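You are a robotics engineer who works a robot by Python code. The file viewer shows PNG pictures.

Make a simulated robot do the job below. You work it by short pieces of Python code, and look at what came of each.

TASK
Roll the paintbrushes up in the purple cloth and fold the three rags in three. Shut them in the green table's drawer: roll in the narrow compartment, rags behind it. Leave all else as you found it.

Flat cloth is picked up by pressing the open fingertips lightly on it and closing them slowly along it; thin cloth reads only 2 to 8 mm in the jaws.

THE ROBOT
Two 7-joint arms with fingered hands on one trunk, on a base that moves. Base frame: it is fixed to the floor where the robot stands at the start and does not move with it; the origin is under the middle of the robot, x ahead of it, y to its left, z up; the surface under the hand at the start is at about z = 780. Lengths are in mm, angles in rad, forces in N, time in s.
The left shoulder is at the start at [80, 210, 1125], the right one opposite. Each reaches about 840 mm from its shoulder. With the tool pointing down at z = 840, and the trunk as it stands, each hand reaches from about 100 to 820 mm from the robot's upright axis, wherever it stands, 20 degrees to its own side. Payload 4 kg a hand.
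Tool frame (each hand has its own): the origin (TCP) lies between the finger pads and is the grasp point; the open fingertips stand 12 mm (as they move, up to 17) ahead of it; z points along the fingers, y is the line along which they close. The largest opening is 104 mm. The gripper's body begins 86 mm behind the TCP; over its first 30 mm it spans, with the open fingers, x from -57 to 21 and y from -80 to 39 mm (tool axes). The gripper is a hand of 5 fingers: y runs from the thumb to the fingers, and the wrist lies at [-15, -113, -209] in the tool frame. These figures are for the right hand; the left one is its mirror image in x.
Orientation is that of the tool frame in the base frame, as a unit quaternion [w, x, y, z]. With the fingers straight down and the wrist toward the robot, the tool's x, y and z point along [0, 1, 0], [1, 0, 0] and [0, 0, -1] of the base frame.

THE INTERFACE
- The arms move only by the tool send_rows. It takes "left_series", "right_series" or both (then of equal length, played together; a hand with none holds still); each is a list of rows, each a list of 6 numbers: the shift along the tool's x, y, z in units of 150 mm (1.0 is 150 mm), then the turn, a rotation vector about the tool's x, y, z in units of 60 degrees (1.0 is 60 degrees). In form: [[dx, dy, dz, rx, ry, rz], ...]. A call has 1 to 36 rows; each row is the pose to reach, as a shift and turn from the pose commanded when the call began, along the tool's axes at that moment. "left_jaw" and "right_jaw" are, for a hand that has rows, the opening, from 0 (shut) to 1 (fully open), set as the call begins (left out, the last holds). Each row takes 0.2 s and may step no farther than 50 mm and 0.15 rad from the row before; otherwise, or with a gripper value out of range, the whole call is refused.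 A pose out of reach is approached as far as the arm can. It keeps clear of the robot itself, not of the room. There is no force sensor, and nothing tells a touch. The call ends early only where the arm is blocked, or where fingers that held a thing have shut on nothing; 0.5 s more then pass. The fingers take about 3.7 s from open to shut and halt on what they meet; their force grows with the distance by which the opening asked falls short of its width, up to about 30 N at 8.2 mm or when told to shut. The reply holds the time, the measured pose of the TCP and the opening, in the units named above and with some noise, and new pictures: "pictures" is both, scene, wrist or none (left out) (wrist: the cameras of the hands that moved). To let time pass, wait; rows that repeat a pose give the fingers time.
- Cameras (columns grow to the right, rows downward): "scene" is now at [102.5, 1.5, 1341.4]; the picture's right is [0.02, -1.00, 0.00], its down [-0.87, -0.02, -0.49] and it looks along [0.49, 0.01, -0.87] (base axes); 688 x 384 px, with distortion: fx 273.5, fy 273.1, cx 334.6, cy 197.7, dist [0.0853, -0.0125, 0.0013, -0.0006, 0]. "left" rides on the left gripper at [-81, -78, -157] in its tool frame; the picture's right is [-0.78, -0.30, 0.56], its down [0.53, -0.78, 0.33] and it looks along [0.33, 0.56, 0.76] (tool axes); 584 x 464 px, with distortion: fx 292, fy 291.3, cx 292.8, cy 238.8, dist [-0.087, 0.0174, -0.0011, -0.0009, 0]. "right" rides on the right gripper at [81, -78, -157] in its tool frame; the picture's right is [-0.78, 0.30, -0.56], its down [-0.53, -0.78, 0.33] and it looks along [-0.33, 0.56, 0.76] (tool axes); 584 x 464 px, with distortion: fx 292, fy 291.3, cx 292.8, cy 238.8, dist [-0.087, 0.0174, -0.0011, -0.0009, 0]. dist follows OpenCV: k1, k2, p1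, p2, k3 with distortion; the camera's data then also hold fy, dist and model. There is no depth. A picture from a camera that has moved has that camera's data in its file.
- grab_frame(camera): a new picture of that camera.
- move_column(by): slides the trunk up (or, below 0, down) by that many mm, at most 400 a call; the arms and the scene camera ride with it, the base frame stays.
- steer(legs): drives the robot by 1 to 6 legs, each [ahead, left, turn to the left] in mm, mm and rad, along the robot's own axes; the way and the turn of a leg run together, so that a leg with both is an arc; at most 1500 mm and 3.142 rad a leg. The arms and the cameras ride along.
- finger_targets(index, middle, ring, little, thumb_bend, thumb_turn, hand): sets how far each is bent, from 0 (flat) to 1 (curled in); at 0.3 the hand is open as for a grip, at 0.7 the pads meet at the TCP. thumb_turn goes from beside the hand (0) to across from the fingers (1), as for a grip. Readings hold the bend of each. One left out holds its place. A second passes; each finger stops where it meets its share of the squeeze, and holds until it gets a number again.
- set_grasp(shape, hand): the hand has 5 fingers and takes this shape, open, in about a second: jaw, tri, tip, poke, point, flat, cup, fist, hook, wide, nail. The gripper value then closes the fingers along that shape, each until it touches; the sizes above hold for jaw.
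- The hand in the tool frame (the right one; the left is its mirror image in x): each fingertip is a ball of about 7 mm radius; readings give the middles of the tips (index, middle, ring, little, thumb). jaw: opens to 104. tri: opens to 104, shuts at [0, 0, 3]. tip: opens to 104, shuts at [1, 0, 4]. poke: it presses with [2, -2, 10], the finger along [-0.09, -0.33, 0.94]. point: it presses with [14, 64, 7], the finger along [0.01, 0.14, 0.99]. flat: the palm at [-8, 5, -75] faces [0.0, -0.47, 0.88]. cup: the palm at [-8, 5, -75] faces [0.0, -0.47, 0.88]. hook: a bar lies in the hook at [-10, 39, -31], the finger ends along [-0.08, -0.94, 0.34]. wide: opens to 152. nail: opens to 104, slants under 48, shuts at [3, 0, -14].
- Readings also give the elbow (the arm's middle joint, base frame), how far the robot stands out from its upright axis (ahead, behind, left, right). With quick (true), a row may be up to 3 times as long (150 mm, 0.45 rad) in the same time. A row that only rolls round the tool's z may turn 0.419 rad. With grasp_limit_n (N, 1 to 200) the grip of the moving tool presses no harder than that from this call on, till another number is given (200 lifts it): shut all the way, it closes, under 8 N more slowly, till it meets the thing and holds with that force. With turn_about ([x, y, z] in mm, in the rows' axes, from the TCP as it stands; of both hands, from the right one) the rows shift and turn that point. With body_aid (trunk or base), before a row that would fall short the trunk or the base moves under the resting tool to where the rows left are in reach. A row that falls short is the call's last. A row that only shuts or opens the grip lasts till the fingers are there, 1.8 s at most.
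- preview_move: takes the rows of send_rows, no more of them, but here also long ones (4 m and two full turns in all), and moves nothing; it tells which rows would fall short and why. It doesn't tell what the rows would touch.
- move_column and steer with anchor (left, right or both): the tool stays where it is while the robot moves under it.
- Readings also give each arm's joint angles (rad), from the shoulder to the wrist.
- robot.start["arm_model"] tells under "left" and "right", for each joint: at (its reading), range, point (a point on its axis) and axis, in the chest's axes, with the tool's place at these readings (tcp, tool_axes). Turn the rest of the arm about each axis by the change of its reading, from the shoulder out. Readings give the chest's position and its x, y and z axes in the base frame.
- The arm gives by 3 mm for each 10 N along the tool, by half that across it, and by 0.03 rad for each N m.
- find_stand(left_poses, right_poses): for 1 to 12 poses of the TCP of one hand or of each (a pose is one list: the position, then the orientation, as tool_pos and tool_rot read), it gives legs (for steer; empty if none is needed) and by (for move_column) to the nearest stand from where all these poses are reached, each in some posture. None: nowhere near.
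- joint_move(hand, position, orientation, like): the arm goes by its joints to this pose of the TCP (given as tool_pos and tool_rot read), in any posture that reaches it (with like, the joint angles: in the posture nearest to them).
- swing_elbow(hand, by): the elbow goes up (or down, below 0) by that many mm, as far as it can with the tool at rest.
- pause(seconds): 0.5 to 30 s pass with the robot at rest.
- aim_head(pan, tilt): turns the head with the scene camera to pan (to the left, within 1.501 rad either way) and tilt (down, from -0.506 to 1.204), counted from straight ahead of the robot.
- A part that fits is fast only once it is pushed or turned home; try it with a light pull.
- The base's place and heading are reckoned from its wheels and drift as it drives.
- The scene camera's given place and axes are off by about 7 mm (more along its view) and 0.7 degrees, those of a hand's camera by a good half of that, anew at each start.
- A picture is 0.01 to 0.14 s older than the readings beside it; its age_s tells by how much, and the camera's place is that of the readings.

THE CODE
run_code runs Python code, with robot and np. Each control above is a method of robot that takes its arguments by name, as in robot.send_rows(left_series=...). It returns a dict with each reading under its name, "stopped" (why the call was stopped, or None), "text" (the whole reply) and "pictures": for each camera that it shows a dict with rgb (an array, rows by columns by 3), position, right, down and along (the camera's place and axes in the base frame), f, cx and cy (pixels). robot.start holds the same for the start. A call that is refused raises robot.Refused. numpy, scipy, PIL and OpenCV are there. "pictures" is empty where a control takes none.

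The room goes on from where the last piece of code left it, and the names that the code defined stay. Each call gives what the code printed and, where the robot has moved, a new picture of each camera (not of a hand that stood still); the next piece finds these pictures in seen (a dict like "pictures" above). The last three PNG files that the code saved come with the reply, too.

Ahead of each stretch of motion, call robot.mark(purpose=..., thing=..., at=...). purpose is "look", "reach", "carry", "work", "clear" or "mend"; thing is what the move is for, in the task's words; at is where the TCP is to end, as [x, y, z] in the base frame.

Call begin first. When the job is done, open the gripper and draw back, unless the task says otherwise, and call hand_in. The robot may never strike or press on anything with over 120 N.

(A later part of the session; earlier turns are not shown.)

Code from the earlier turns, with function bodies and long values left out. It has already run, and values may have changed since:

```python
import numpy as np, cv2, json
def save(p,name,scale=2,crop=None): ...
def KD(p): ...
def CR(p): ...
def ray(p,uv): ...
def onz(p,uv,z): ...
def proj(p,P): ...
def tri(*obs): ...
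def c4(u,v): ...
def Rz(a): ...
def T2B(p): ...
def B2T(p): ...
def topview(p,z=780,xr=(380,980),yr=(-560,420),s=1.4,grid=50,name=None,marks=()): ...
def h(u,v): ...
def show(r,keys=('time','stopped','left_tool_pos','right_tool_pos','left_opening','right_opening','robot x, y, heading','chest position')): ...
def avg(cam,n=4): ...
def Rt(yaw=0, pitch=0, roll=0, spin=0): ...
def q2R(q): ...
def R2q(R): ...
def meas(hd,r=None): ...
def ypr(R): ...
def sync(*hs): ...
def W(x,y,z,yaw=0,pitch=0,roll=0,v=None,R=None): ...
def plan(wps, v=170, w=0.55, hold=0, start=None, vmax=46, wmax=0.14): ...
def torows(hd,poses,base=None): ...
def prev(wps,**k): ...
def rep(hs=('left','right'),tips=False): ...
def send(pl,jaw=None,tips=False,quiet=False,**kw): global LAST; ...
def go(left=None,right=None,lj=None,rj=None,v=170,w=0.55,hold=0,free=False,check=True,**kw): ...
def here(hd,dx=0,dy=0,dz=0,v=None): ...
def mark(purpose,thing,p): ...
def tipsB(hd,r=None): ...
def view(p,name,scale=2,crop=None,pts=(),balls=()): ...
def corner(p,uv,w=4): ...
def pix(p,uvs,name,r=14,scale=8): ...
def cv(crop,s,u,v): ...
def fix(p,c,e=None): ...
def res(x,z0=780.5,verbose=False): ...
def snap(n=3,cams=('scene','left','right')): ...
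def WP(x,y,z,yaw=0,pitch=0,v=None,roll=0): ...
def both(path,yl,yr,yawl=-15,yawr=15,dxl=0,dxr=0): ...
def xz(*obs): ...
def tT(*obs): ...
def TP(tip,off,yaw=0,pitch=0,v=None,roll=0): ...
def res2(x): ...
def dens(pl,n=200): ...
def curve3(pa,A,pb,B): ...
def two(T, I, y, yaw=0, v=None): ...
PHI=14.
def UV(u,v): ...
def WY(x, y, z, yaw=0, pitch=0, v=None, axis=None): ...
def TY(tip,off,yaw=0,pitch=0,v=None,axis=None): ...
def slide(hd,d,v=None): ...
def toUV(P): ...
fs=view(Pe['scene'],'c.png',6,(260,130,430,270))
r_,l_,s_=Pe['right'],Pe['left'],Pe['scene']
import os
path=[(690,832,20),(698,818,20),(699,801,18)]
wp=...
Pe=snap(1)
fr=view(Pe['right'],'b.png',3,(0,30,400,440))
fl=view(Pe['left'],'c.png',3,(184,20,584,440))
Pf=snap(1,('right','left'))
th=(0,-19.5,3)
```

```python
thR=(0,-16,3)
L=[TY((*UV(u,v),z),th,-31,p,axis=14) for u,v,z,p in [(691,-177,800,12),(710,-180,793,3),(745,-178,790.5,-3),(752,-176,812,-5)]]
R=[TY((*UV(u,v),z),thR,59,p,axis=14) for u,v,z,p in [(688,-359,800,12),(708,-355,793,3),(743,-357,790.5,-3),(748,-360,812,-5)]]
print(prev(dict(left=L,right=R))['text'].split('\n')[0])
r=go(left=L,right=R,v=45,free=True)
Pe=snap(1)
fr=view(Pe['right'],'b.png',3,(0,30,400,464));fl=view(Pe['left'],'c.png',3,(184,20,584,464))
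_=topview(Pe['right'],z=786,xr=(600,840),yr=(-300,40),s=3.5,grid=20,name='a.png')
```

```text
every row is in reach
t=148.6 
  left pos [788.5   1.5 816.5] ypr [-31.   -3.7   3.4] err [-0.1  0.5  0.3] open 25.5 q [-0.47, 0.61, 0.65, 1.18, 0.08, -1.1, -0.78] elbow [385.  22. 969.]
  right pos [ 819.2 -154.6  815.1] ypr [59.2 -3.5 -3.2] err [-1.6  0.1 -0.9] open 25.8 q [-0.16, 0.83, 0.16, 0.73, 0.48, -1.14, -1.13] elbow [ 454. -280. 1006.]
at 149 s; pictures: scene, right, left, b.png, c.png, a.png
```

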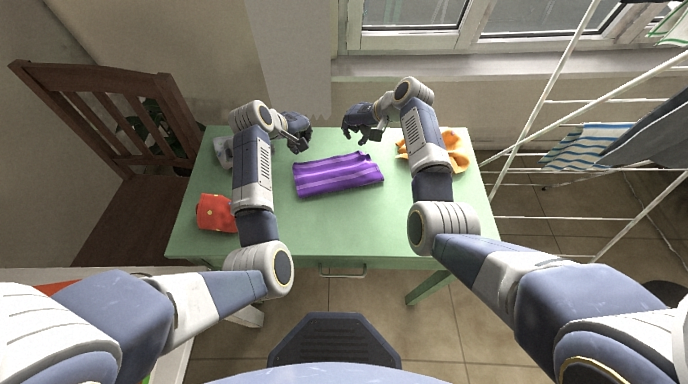

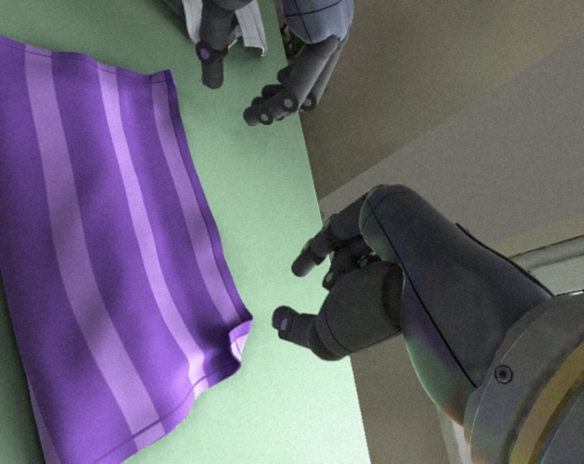

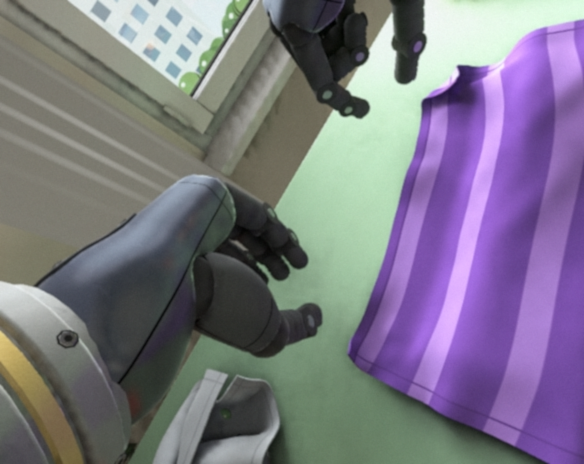

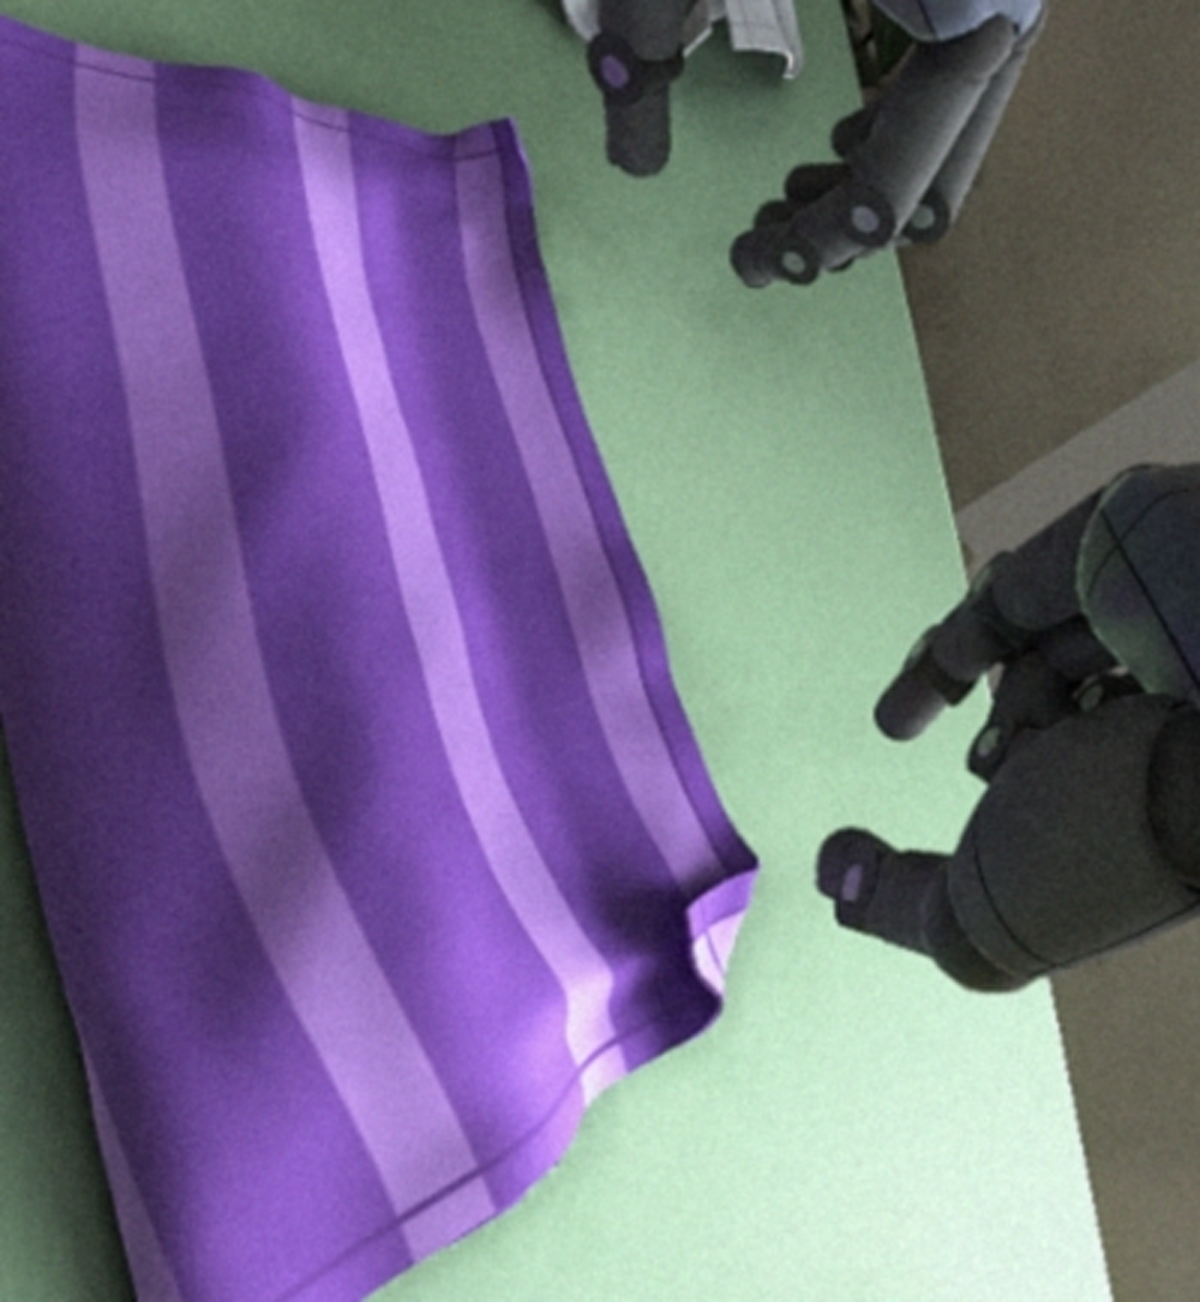

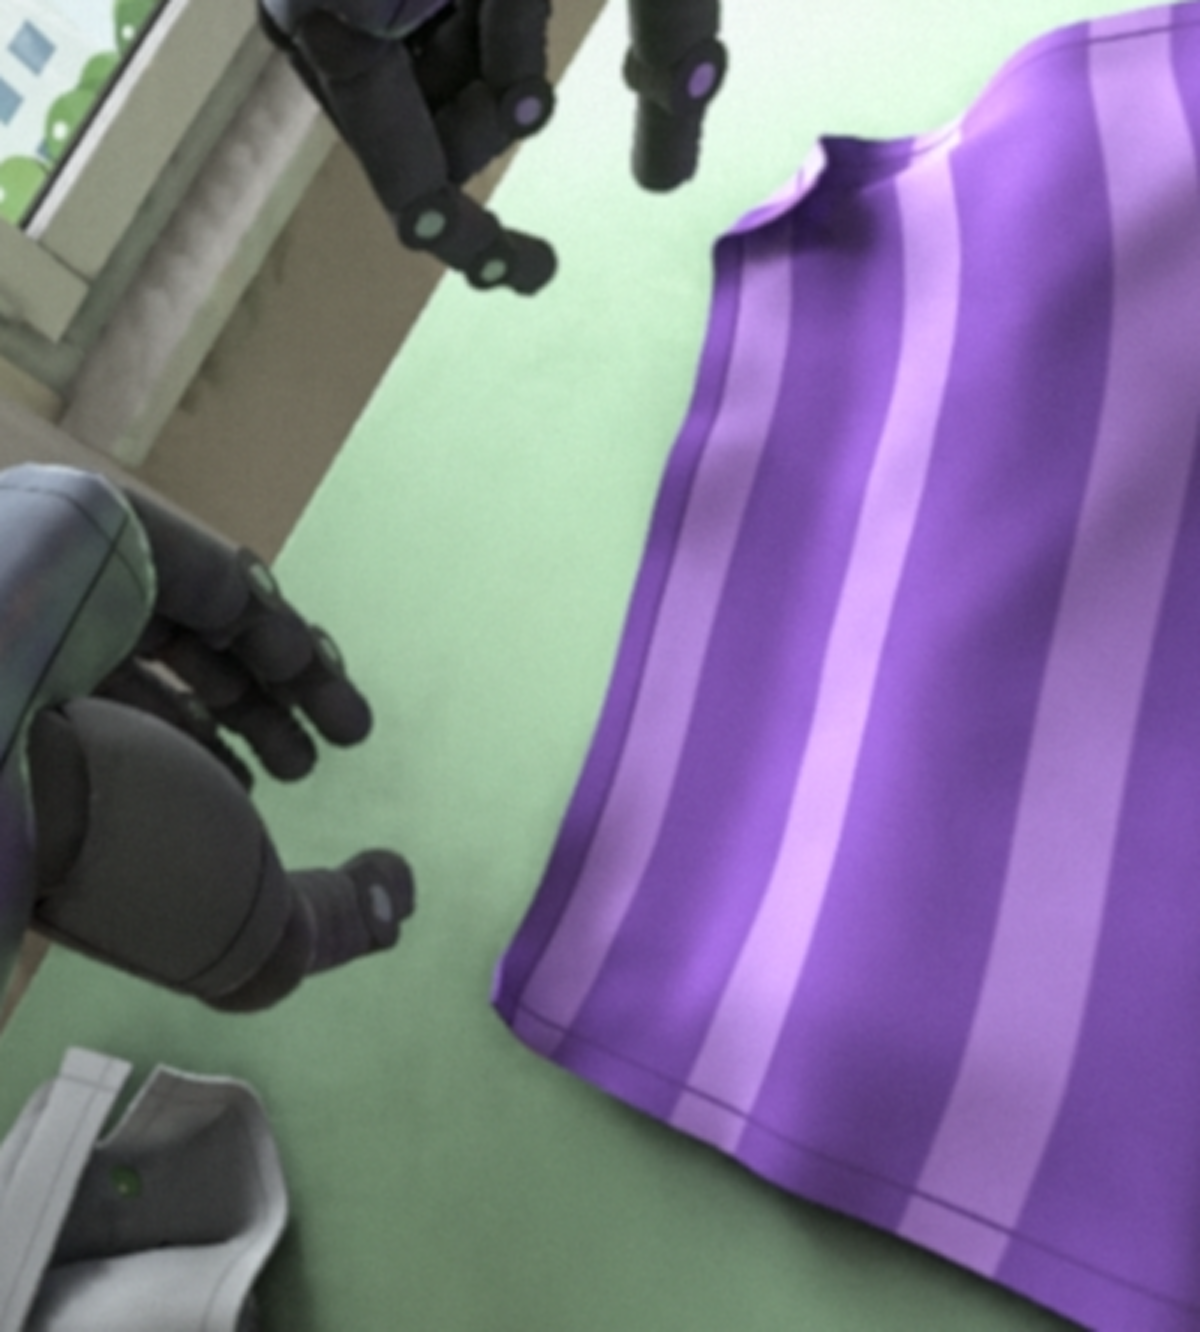

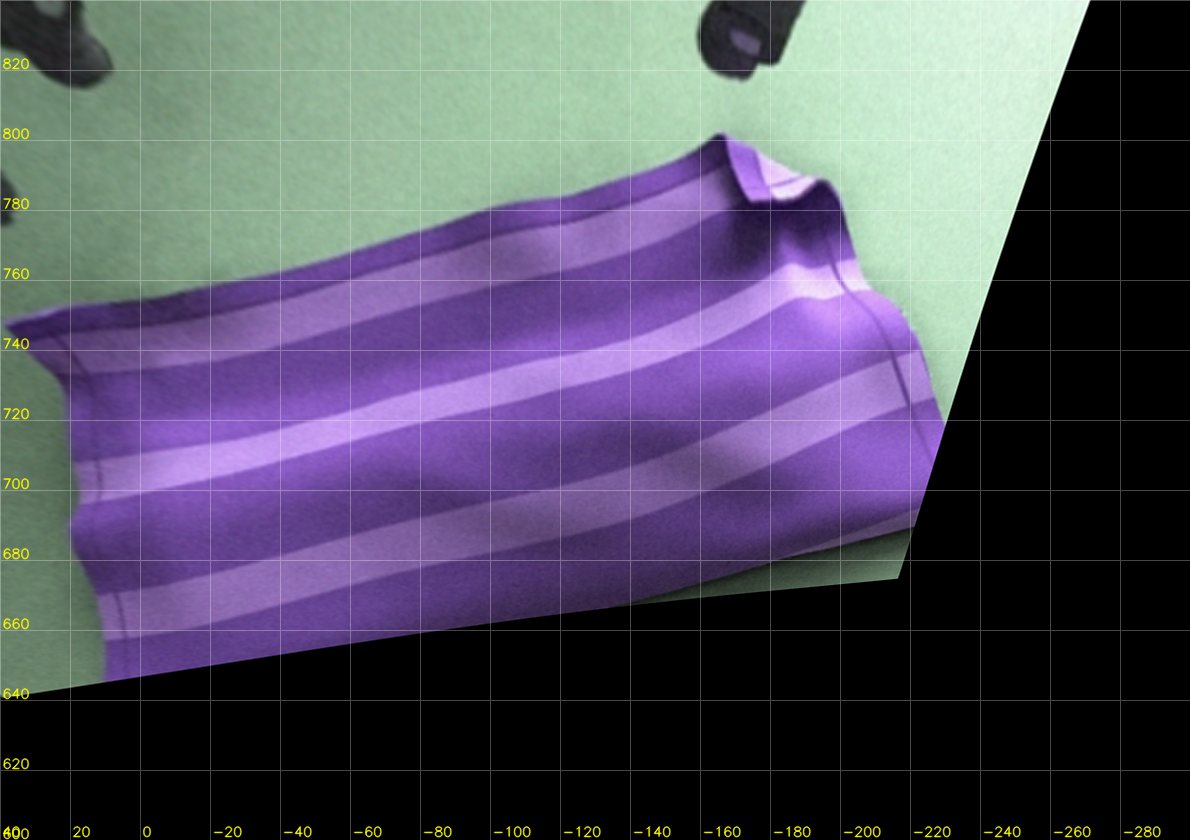

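```python
mark('reach','the roll',[*UV(643,-283),822])
wp=dict(left=[WY(775,-15,842,-22),WY(720,-85,845,2),WY(*UV(642,-283),822,14,v=100)],right=[WY(800,-185,845,58),WY(700,-290,862,56),WY(650,-335,860,55)])
r=go(**wp,lj=72,v=150,free=True,tips=True)
Pe=snap(1)
fr=view(Pe['right'],'b.png',5,(150,0,400,250));fl=view(Pe['left'],'c.png',3,(184,100,584,464))
_=topview(Pe['left'],z=790,xr=(600,840),yr=(-300,40),s=3.5,grid=20,name='a.png')
```

```text
t=151.6 
  left pos [ 691.5 -119.   821.4] ypr [13.9 -0.3  0. ] err [ 0.1  0.3 -0.6] open 71.8 q [-1.06, 0.52, 0.66, 1.34, -0.71, -1.24, 0.68] elbow [305. -20. 957.]
    tips [[-5.8, 43.2, 4.1], [10.7, 43.6, 3.7], [28.0, 43.6, 1.8], [41.8, 44.1, -13.0], [0.6, -44.0, 3.1]] bend [0.43, 0.43, 0.42, 0.43, 0.42, 0.99]
  right pos [ 650.3 -335.   860.2] ypr [55.3  0.1 -0. ] err [0.3 0.  0.2] open 25.8 q [0.15, 0.39, 0.25, 1.57, 0.54, -1.76, -1.19] elbow [ 348. -325.  941.]
    tips [[0.3, 19.7, 4.5], [-9.1, -3.8, -46.3], [-24.2, -7.5, -56.5], [-35.7, -8.0, -61.4], [0.4, -20.3, 2.7]] bend [0.6, 0.93, 0.95, 0.96, 0.6, 1.0]
at 152 s; pictures: scene, right, left, b.png, c.png, a.png
```

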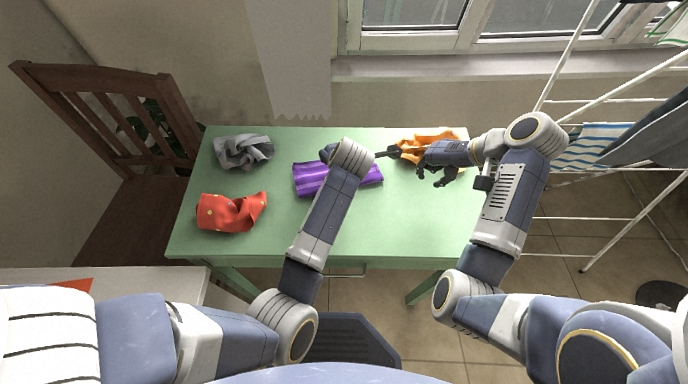

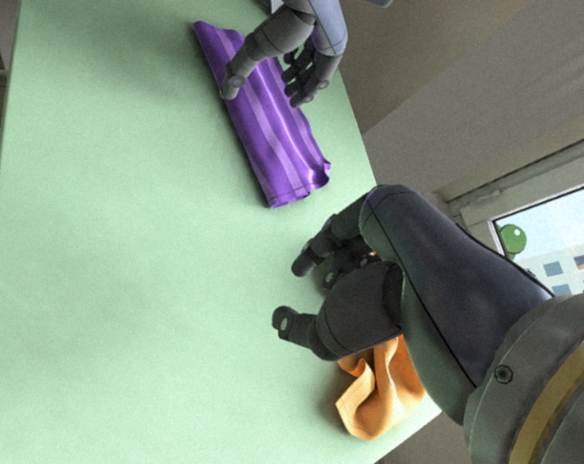

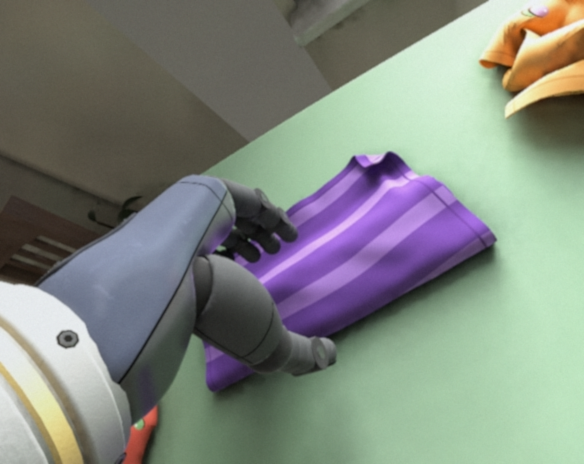

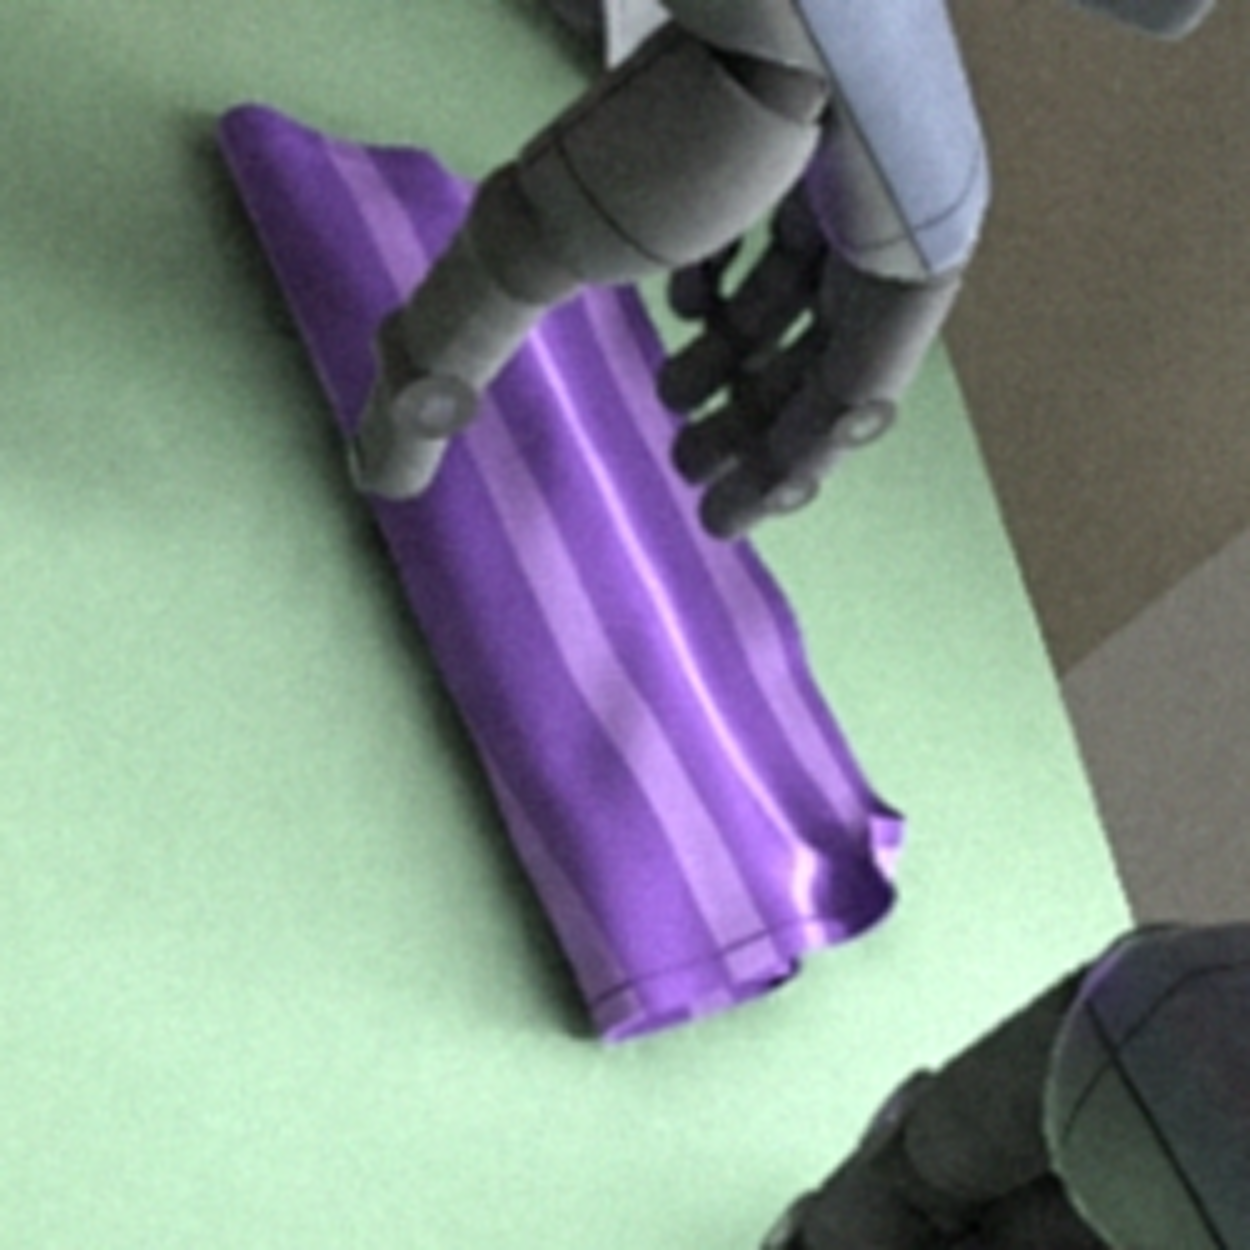

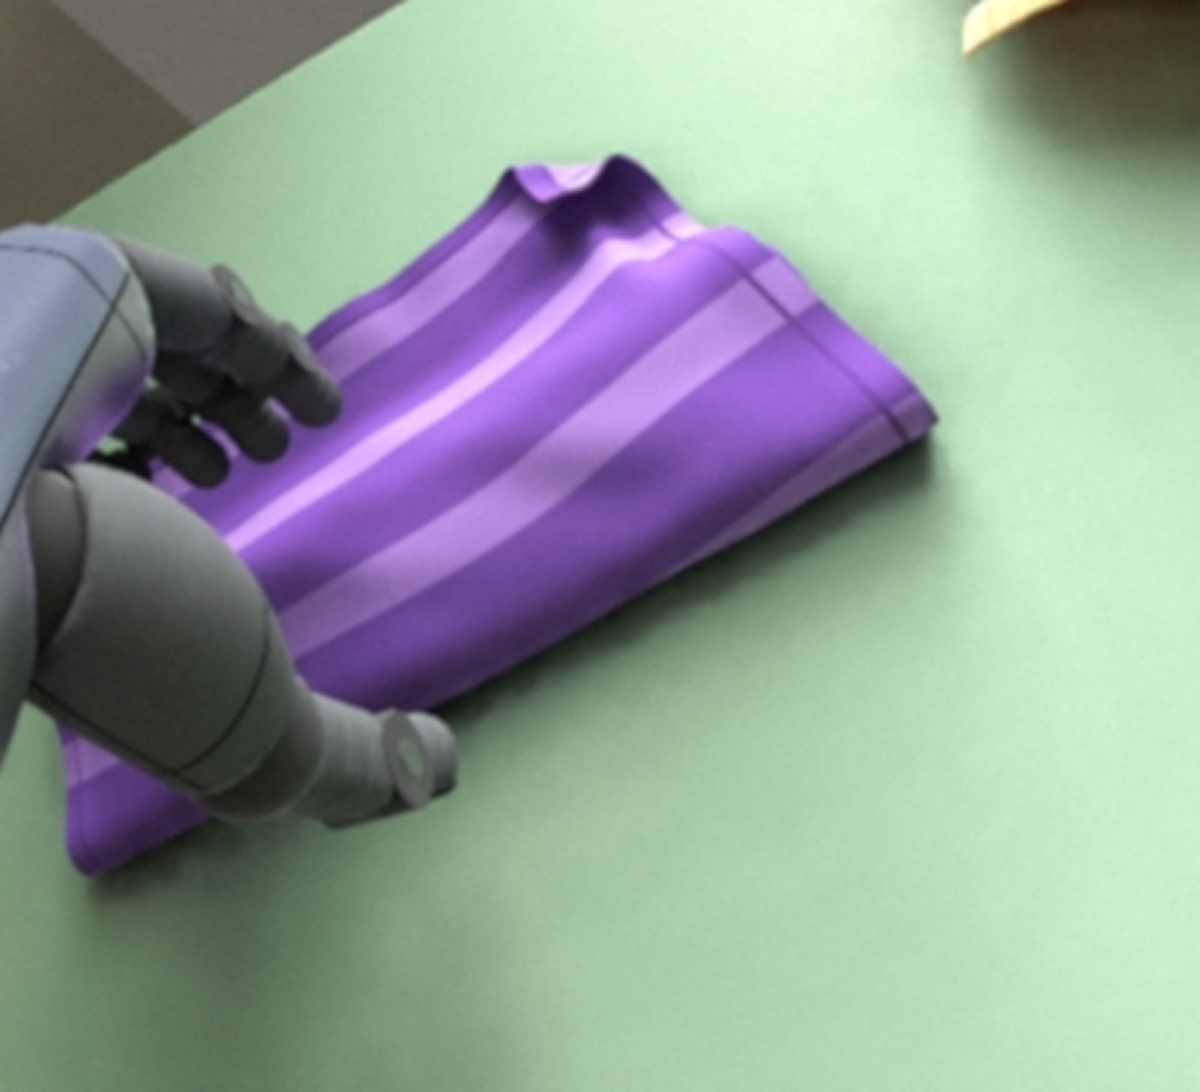

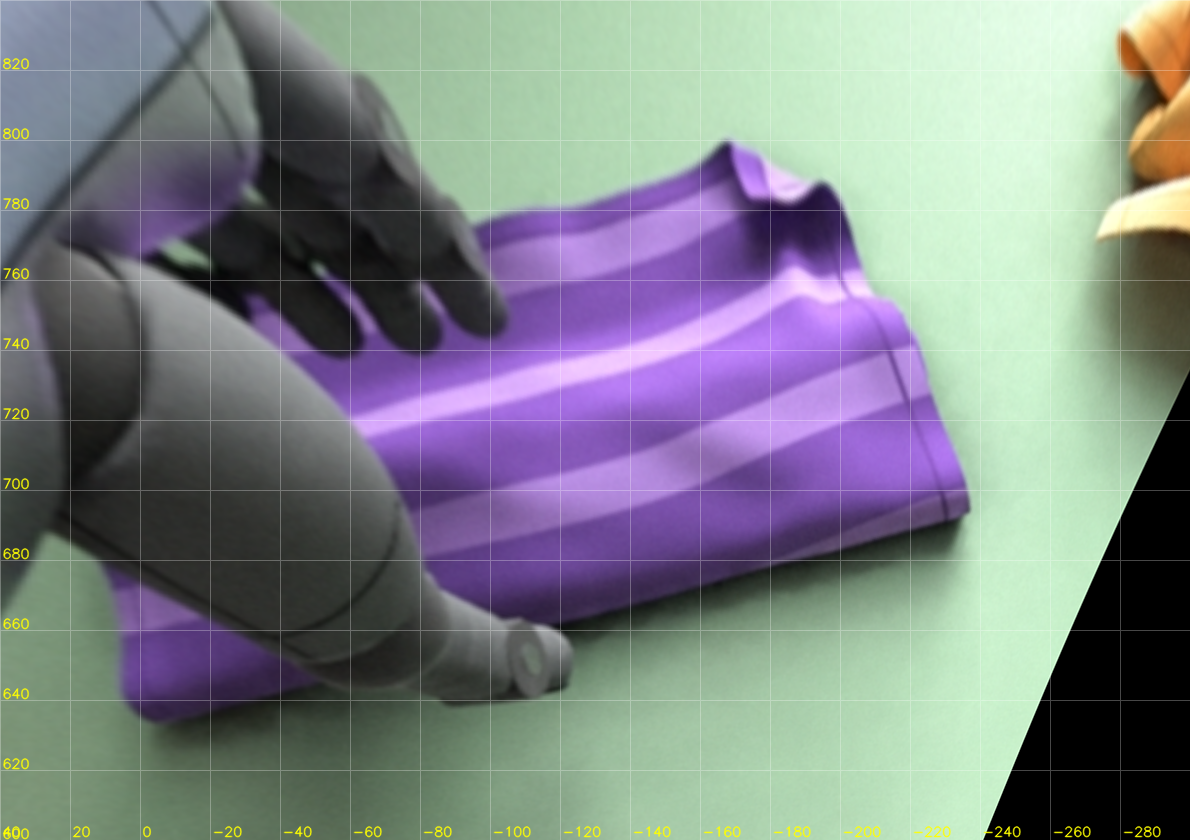

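```python
r=go(left=[WY(*UV(643,-283),803,14,-1),WY(*UV(643,-283),793.3,14,-1,v=25)],v=50,hold=1,tips=True)
r=go(left=[slide('left',-3)],lj=0,v=4,hold=3,tips=True,grasp_limit_n=9)
Pe=snap(1)
fr=view(Pe['right'],'b.png',5,(150,0,400,250));fl=view(Pe['left'],'c.png',3,(184,100,584,464))
```

```text
t=152.8 
  left pos [ 691.6 -119.3  793.4] ypr [13.9 -0.7 -0. ] err [-0.7 -0.3  0.1] open 71.8 q [-1.06, 0.49, 0.65, 1.28, -0.72, -1.16, 0.74] elbow [301. -13. 953.]
    tips [[-5.8, 43.2, 4.1], [10.7, 43.6, 3.7], [27.8, 44.1, -0.1], [41.8, 44.1, -13.0], [0.6, -44.0, 3.1]] bend [0.43, 0.43, 0.42, 0.43, 0.42, 0.99]
t=156.8 
  left pos [ 690.3 -120.8  798.3] ypr [13.8 -1.  -0.1] err [ 0.9 -1.1  5. ] open 43.7 q [-1.07, 0.49, 0.65, 1.29, -0.72, -1.17, 0.74] elbow [300. -13. 953.]
    tips [[-6.2, 17.4, 4.0], [10.8, 15.2, 3.6], [27.1, 12.2, 1.1], [43.4, 43.4, -13.7], [-1.2, -44.8, 2.9]] bend [0.63, 0.63, 0.66, 0.44, 0.46, 0.99]
at 158 s; pictures: scene, left, b.png, c.png
```

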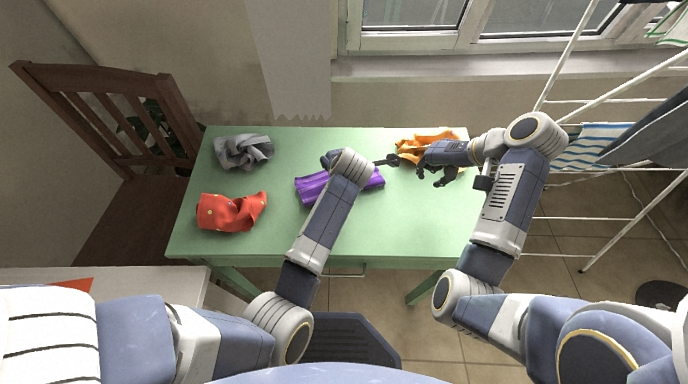

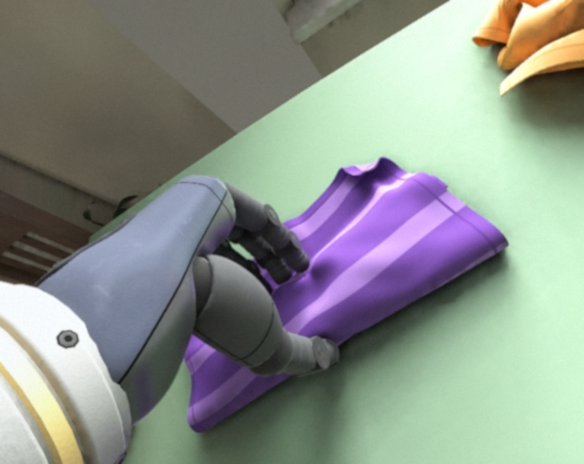

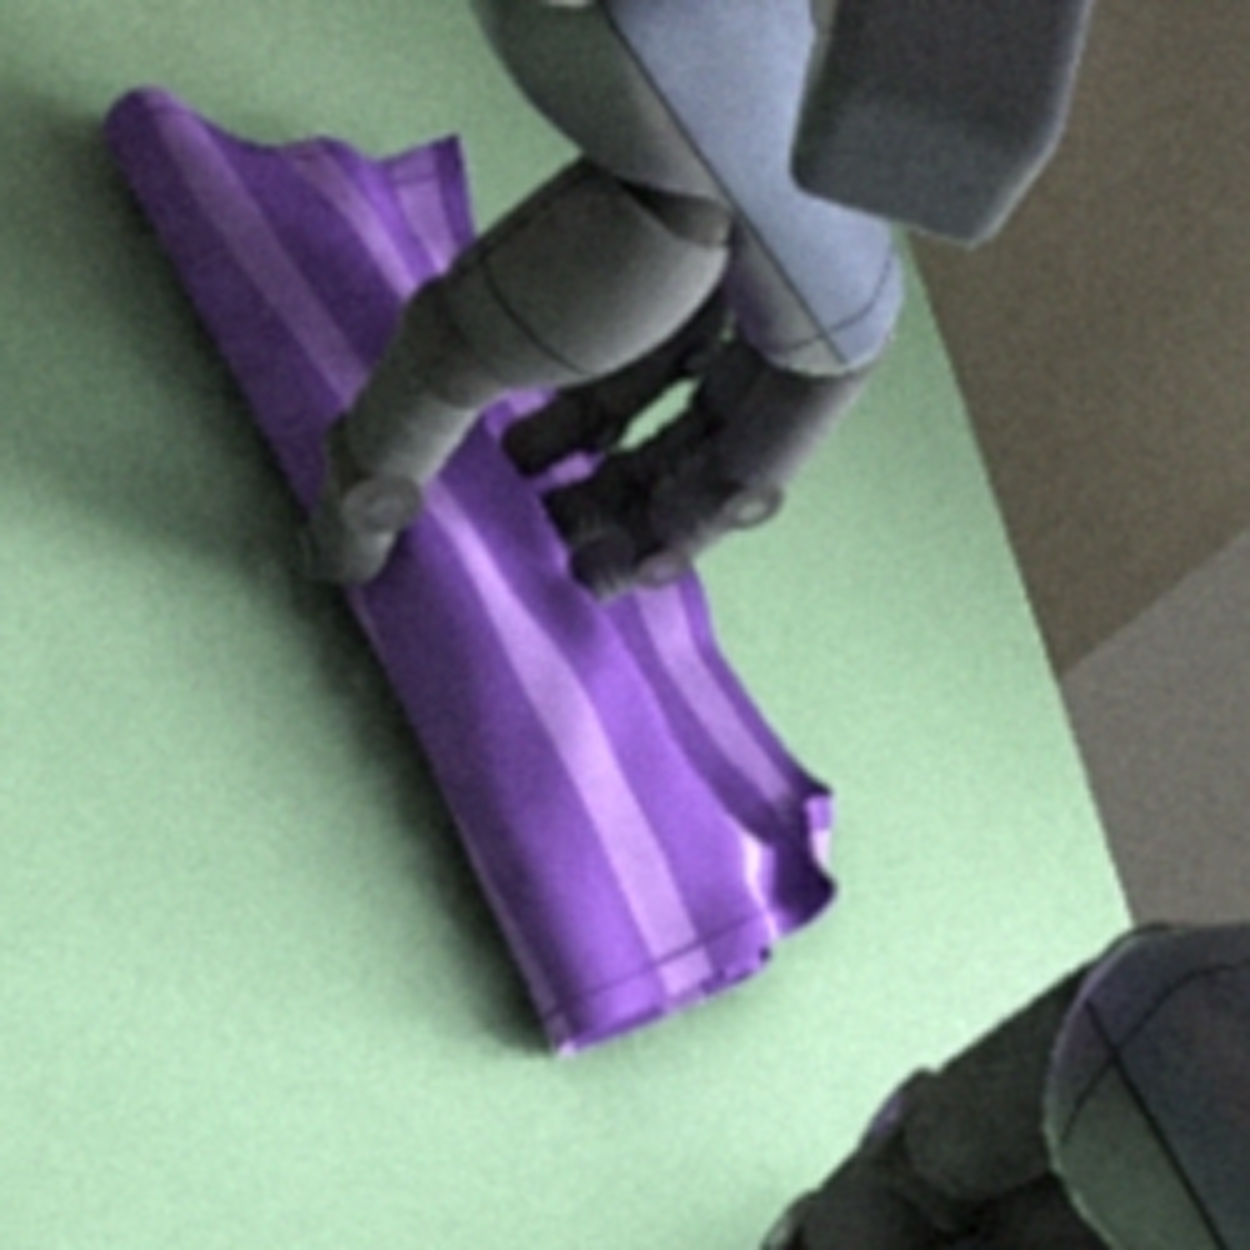

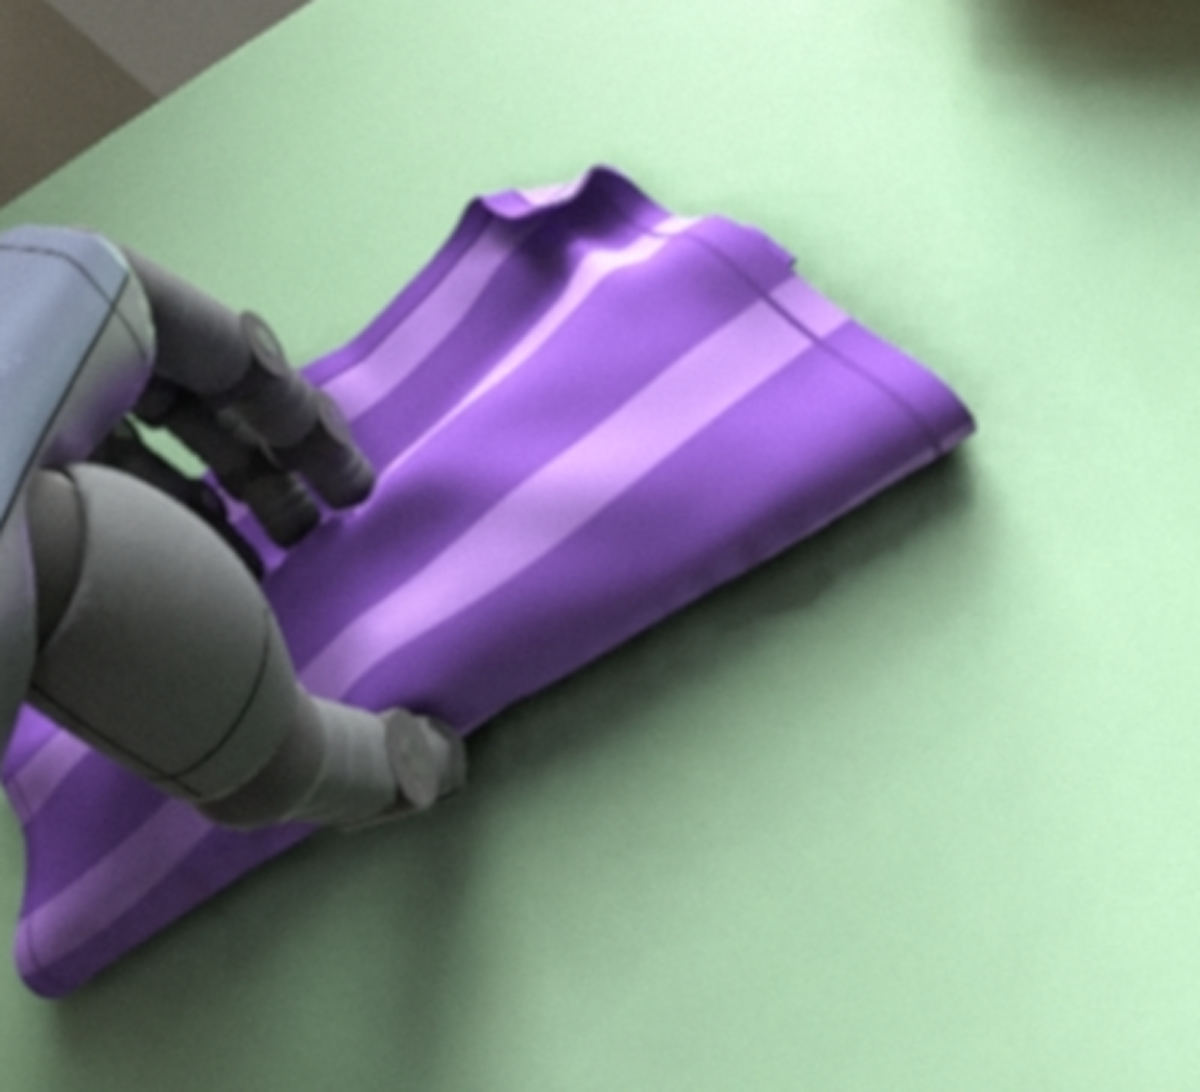

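```python
mark('mend','the roll: grip lower',[*UV(630,-283),791])
r=go(left=[WY(*UV(632,-283),798,14,0)],lj=64,v=10,hold=2,tips=True)
r=go(left=[WY(*UV(632,-283),789.5,14,0.7)],v=20,hold=1,tips=True)
Pe=snap(1,('left','right'))
fr=view(Pe['right'],'a.png',5,(150,0,400,250))
r=go(left=[slide('left',-2)],lj=0,v=4,hold=3,tips=True,grasp_limit_n=12)
Pe=snap(1)
fr=view(Pe['right'],'b.png',5,(150,0,400,250));fl=view(Pe['left'],'c.png',3,(184,100,584,464))
```

```text
t=160.6 
  left pos [ 681.6 -122.2  799. ] ypr [14.1 -0.1  0.2] err [-0.1 -0.5  1. ] open 66.1 q [-1.09, 0.48, 0.65, 1.31, -0.72, -1.21, 0.75] elbow [298. -12. 951.]
    tips [[-6.6, 38.4, 3.2], [11.6, 39.6, 3.5], [27.3, 40.3, 0.1], [42.6, 41.4, -12.3], [0.1, -40.3, 2.8]] bend [0.45, 0.45, 0.45, 0.46, 0.45, 0.99]
t=161.9 
  left pos [ 681.8 -122.3  792.6] ypr [14.2  0.7  0.1] err [ 0.1 -0.6  3.1] open 63.8 q [-1.08, 0.48, 0.65, 1.29, -0.71, -1.2, 0.75] elbow [300. -12. 952.]
    tips [[-6.6, 38.4, 3.2], [11.6, 39.6, 3.5], [27.3, 40.3, 0.1], [42.6, 41.4, -12.3], [0.1, -40.3, 2.8]] bend [0.46, 0.46, 0.45, 0.46, 0.45, 0.99]
t=165.2 
  left pos [ 681.  -122.3  792.9] ypr [14.1  0.9  0. ] err [ 1.2 -0.2  3.4] open 43.7 q [-1.08, 0.48, 0.65, 1.3, -0.7, -1.2, 0.74] elbow [299. -12. 952.]
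    tips [[-6.3, 19.2, 3.6], [10.9, 18.4, 3.7], [27.2, 14.5, 0.6], [42.6, 12.5, -12.2], [-2.5, -45.2, 2.9]] bend [0.6, 0.62, 0.64, 0.67, 0.47, 0.98]
at 167 s; pictures: scene, left, a.png, b.png, c.png
```

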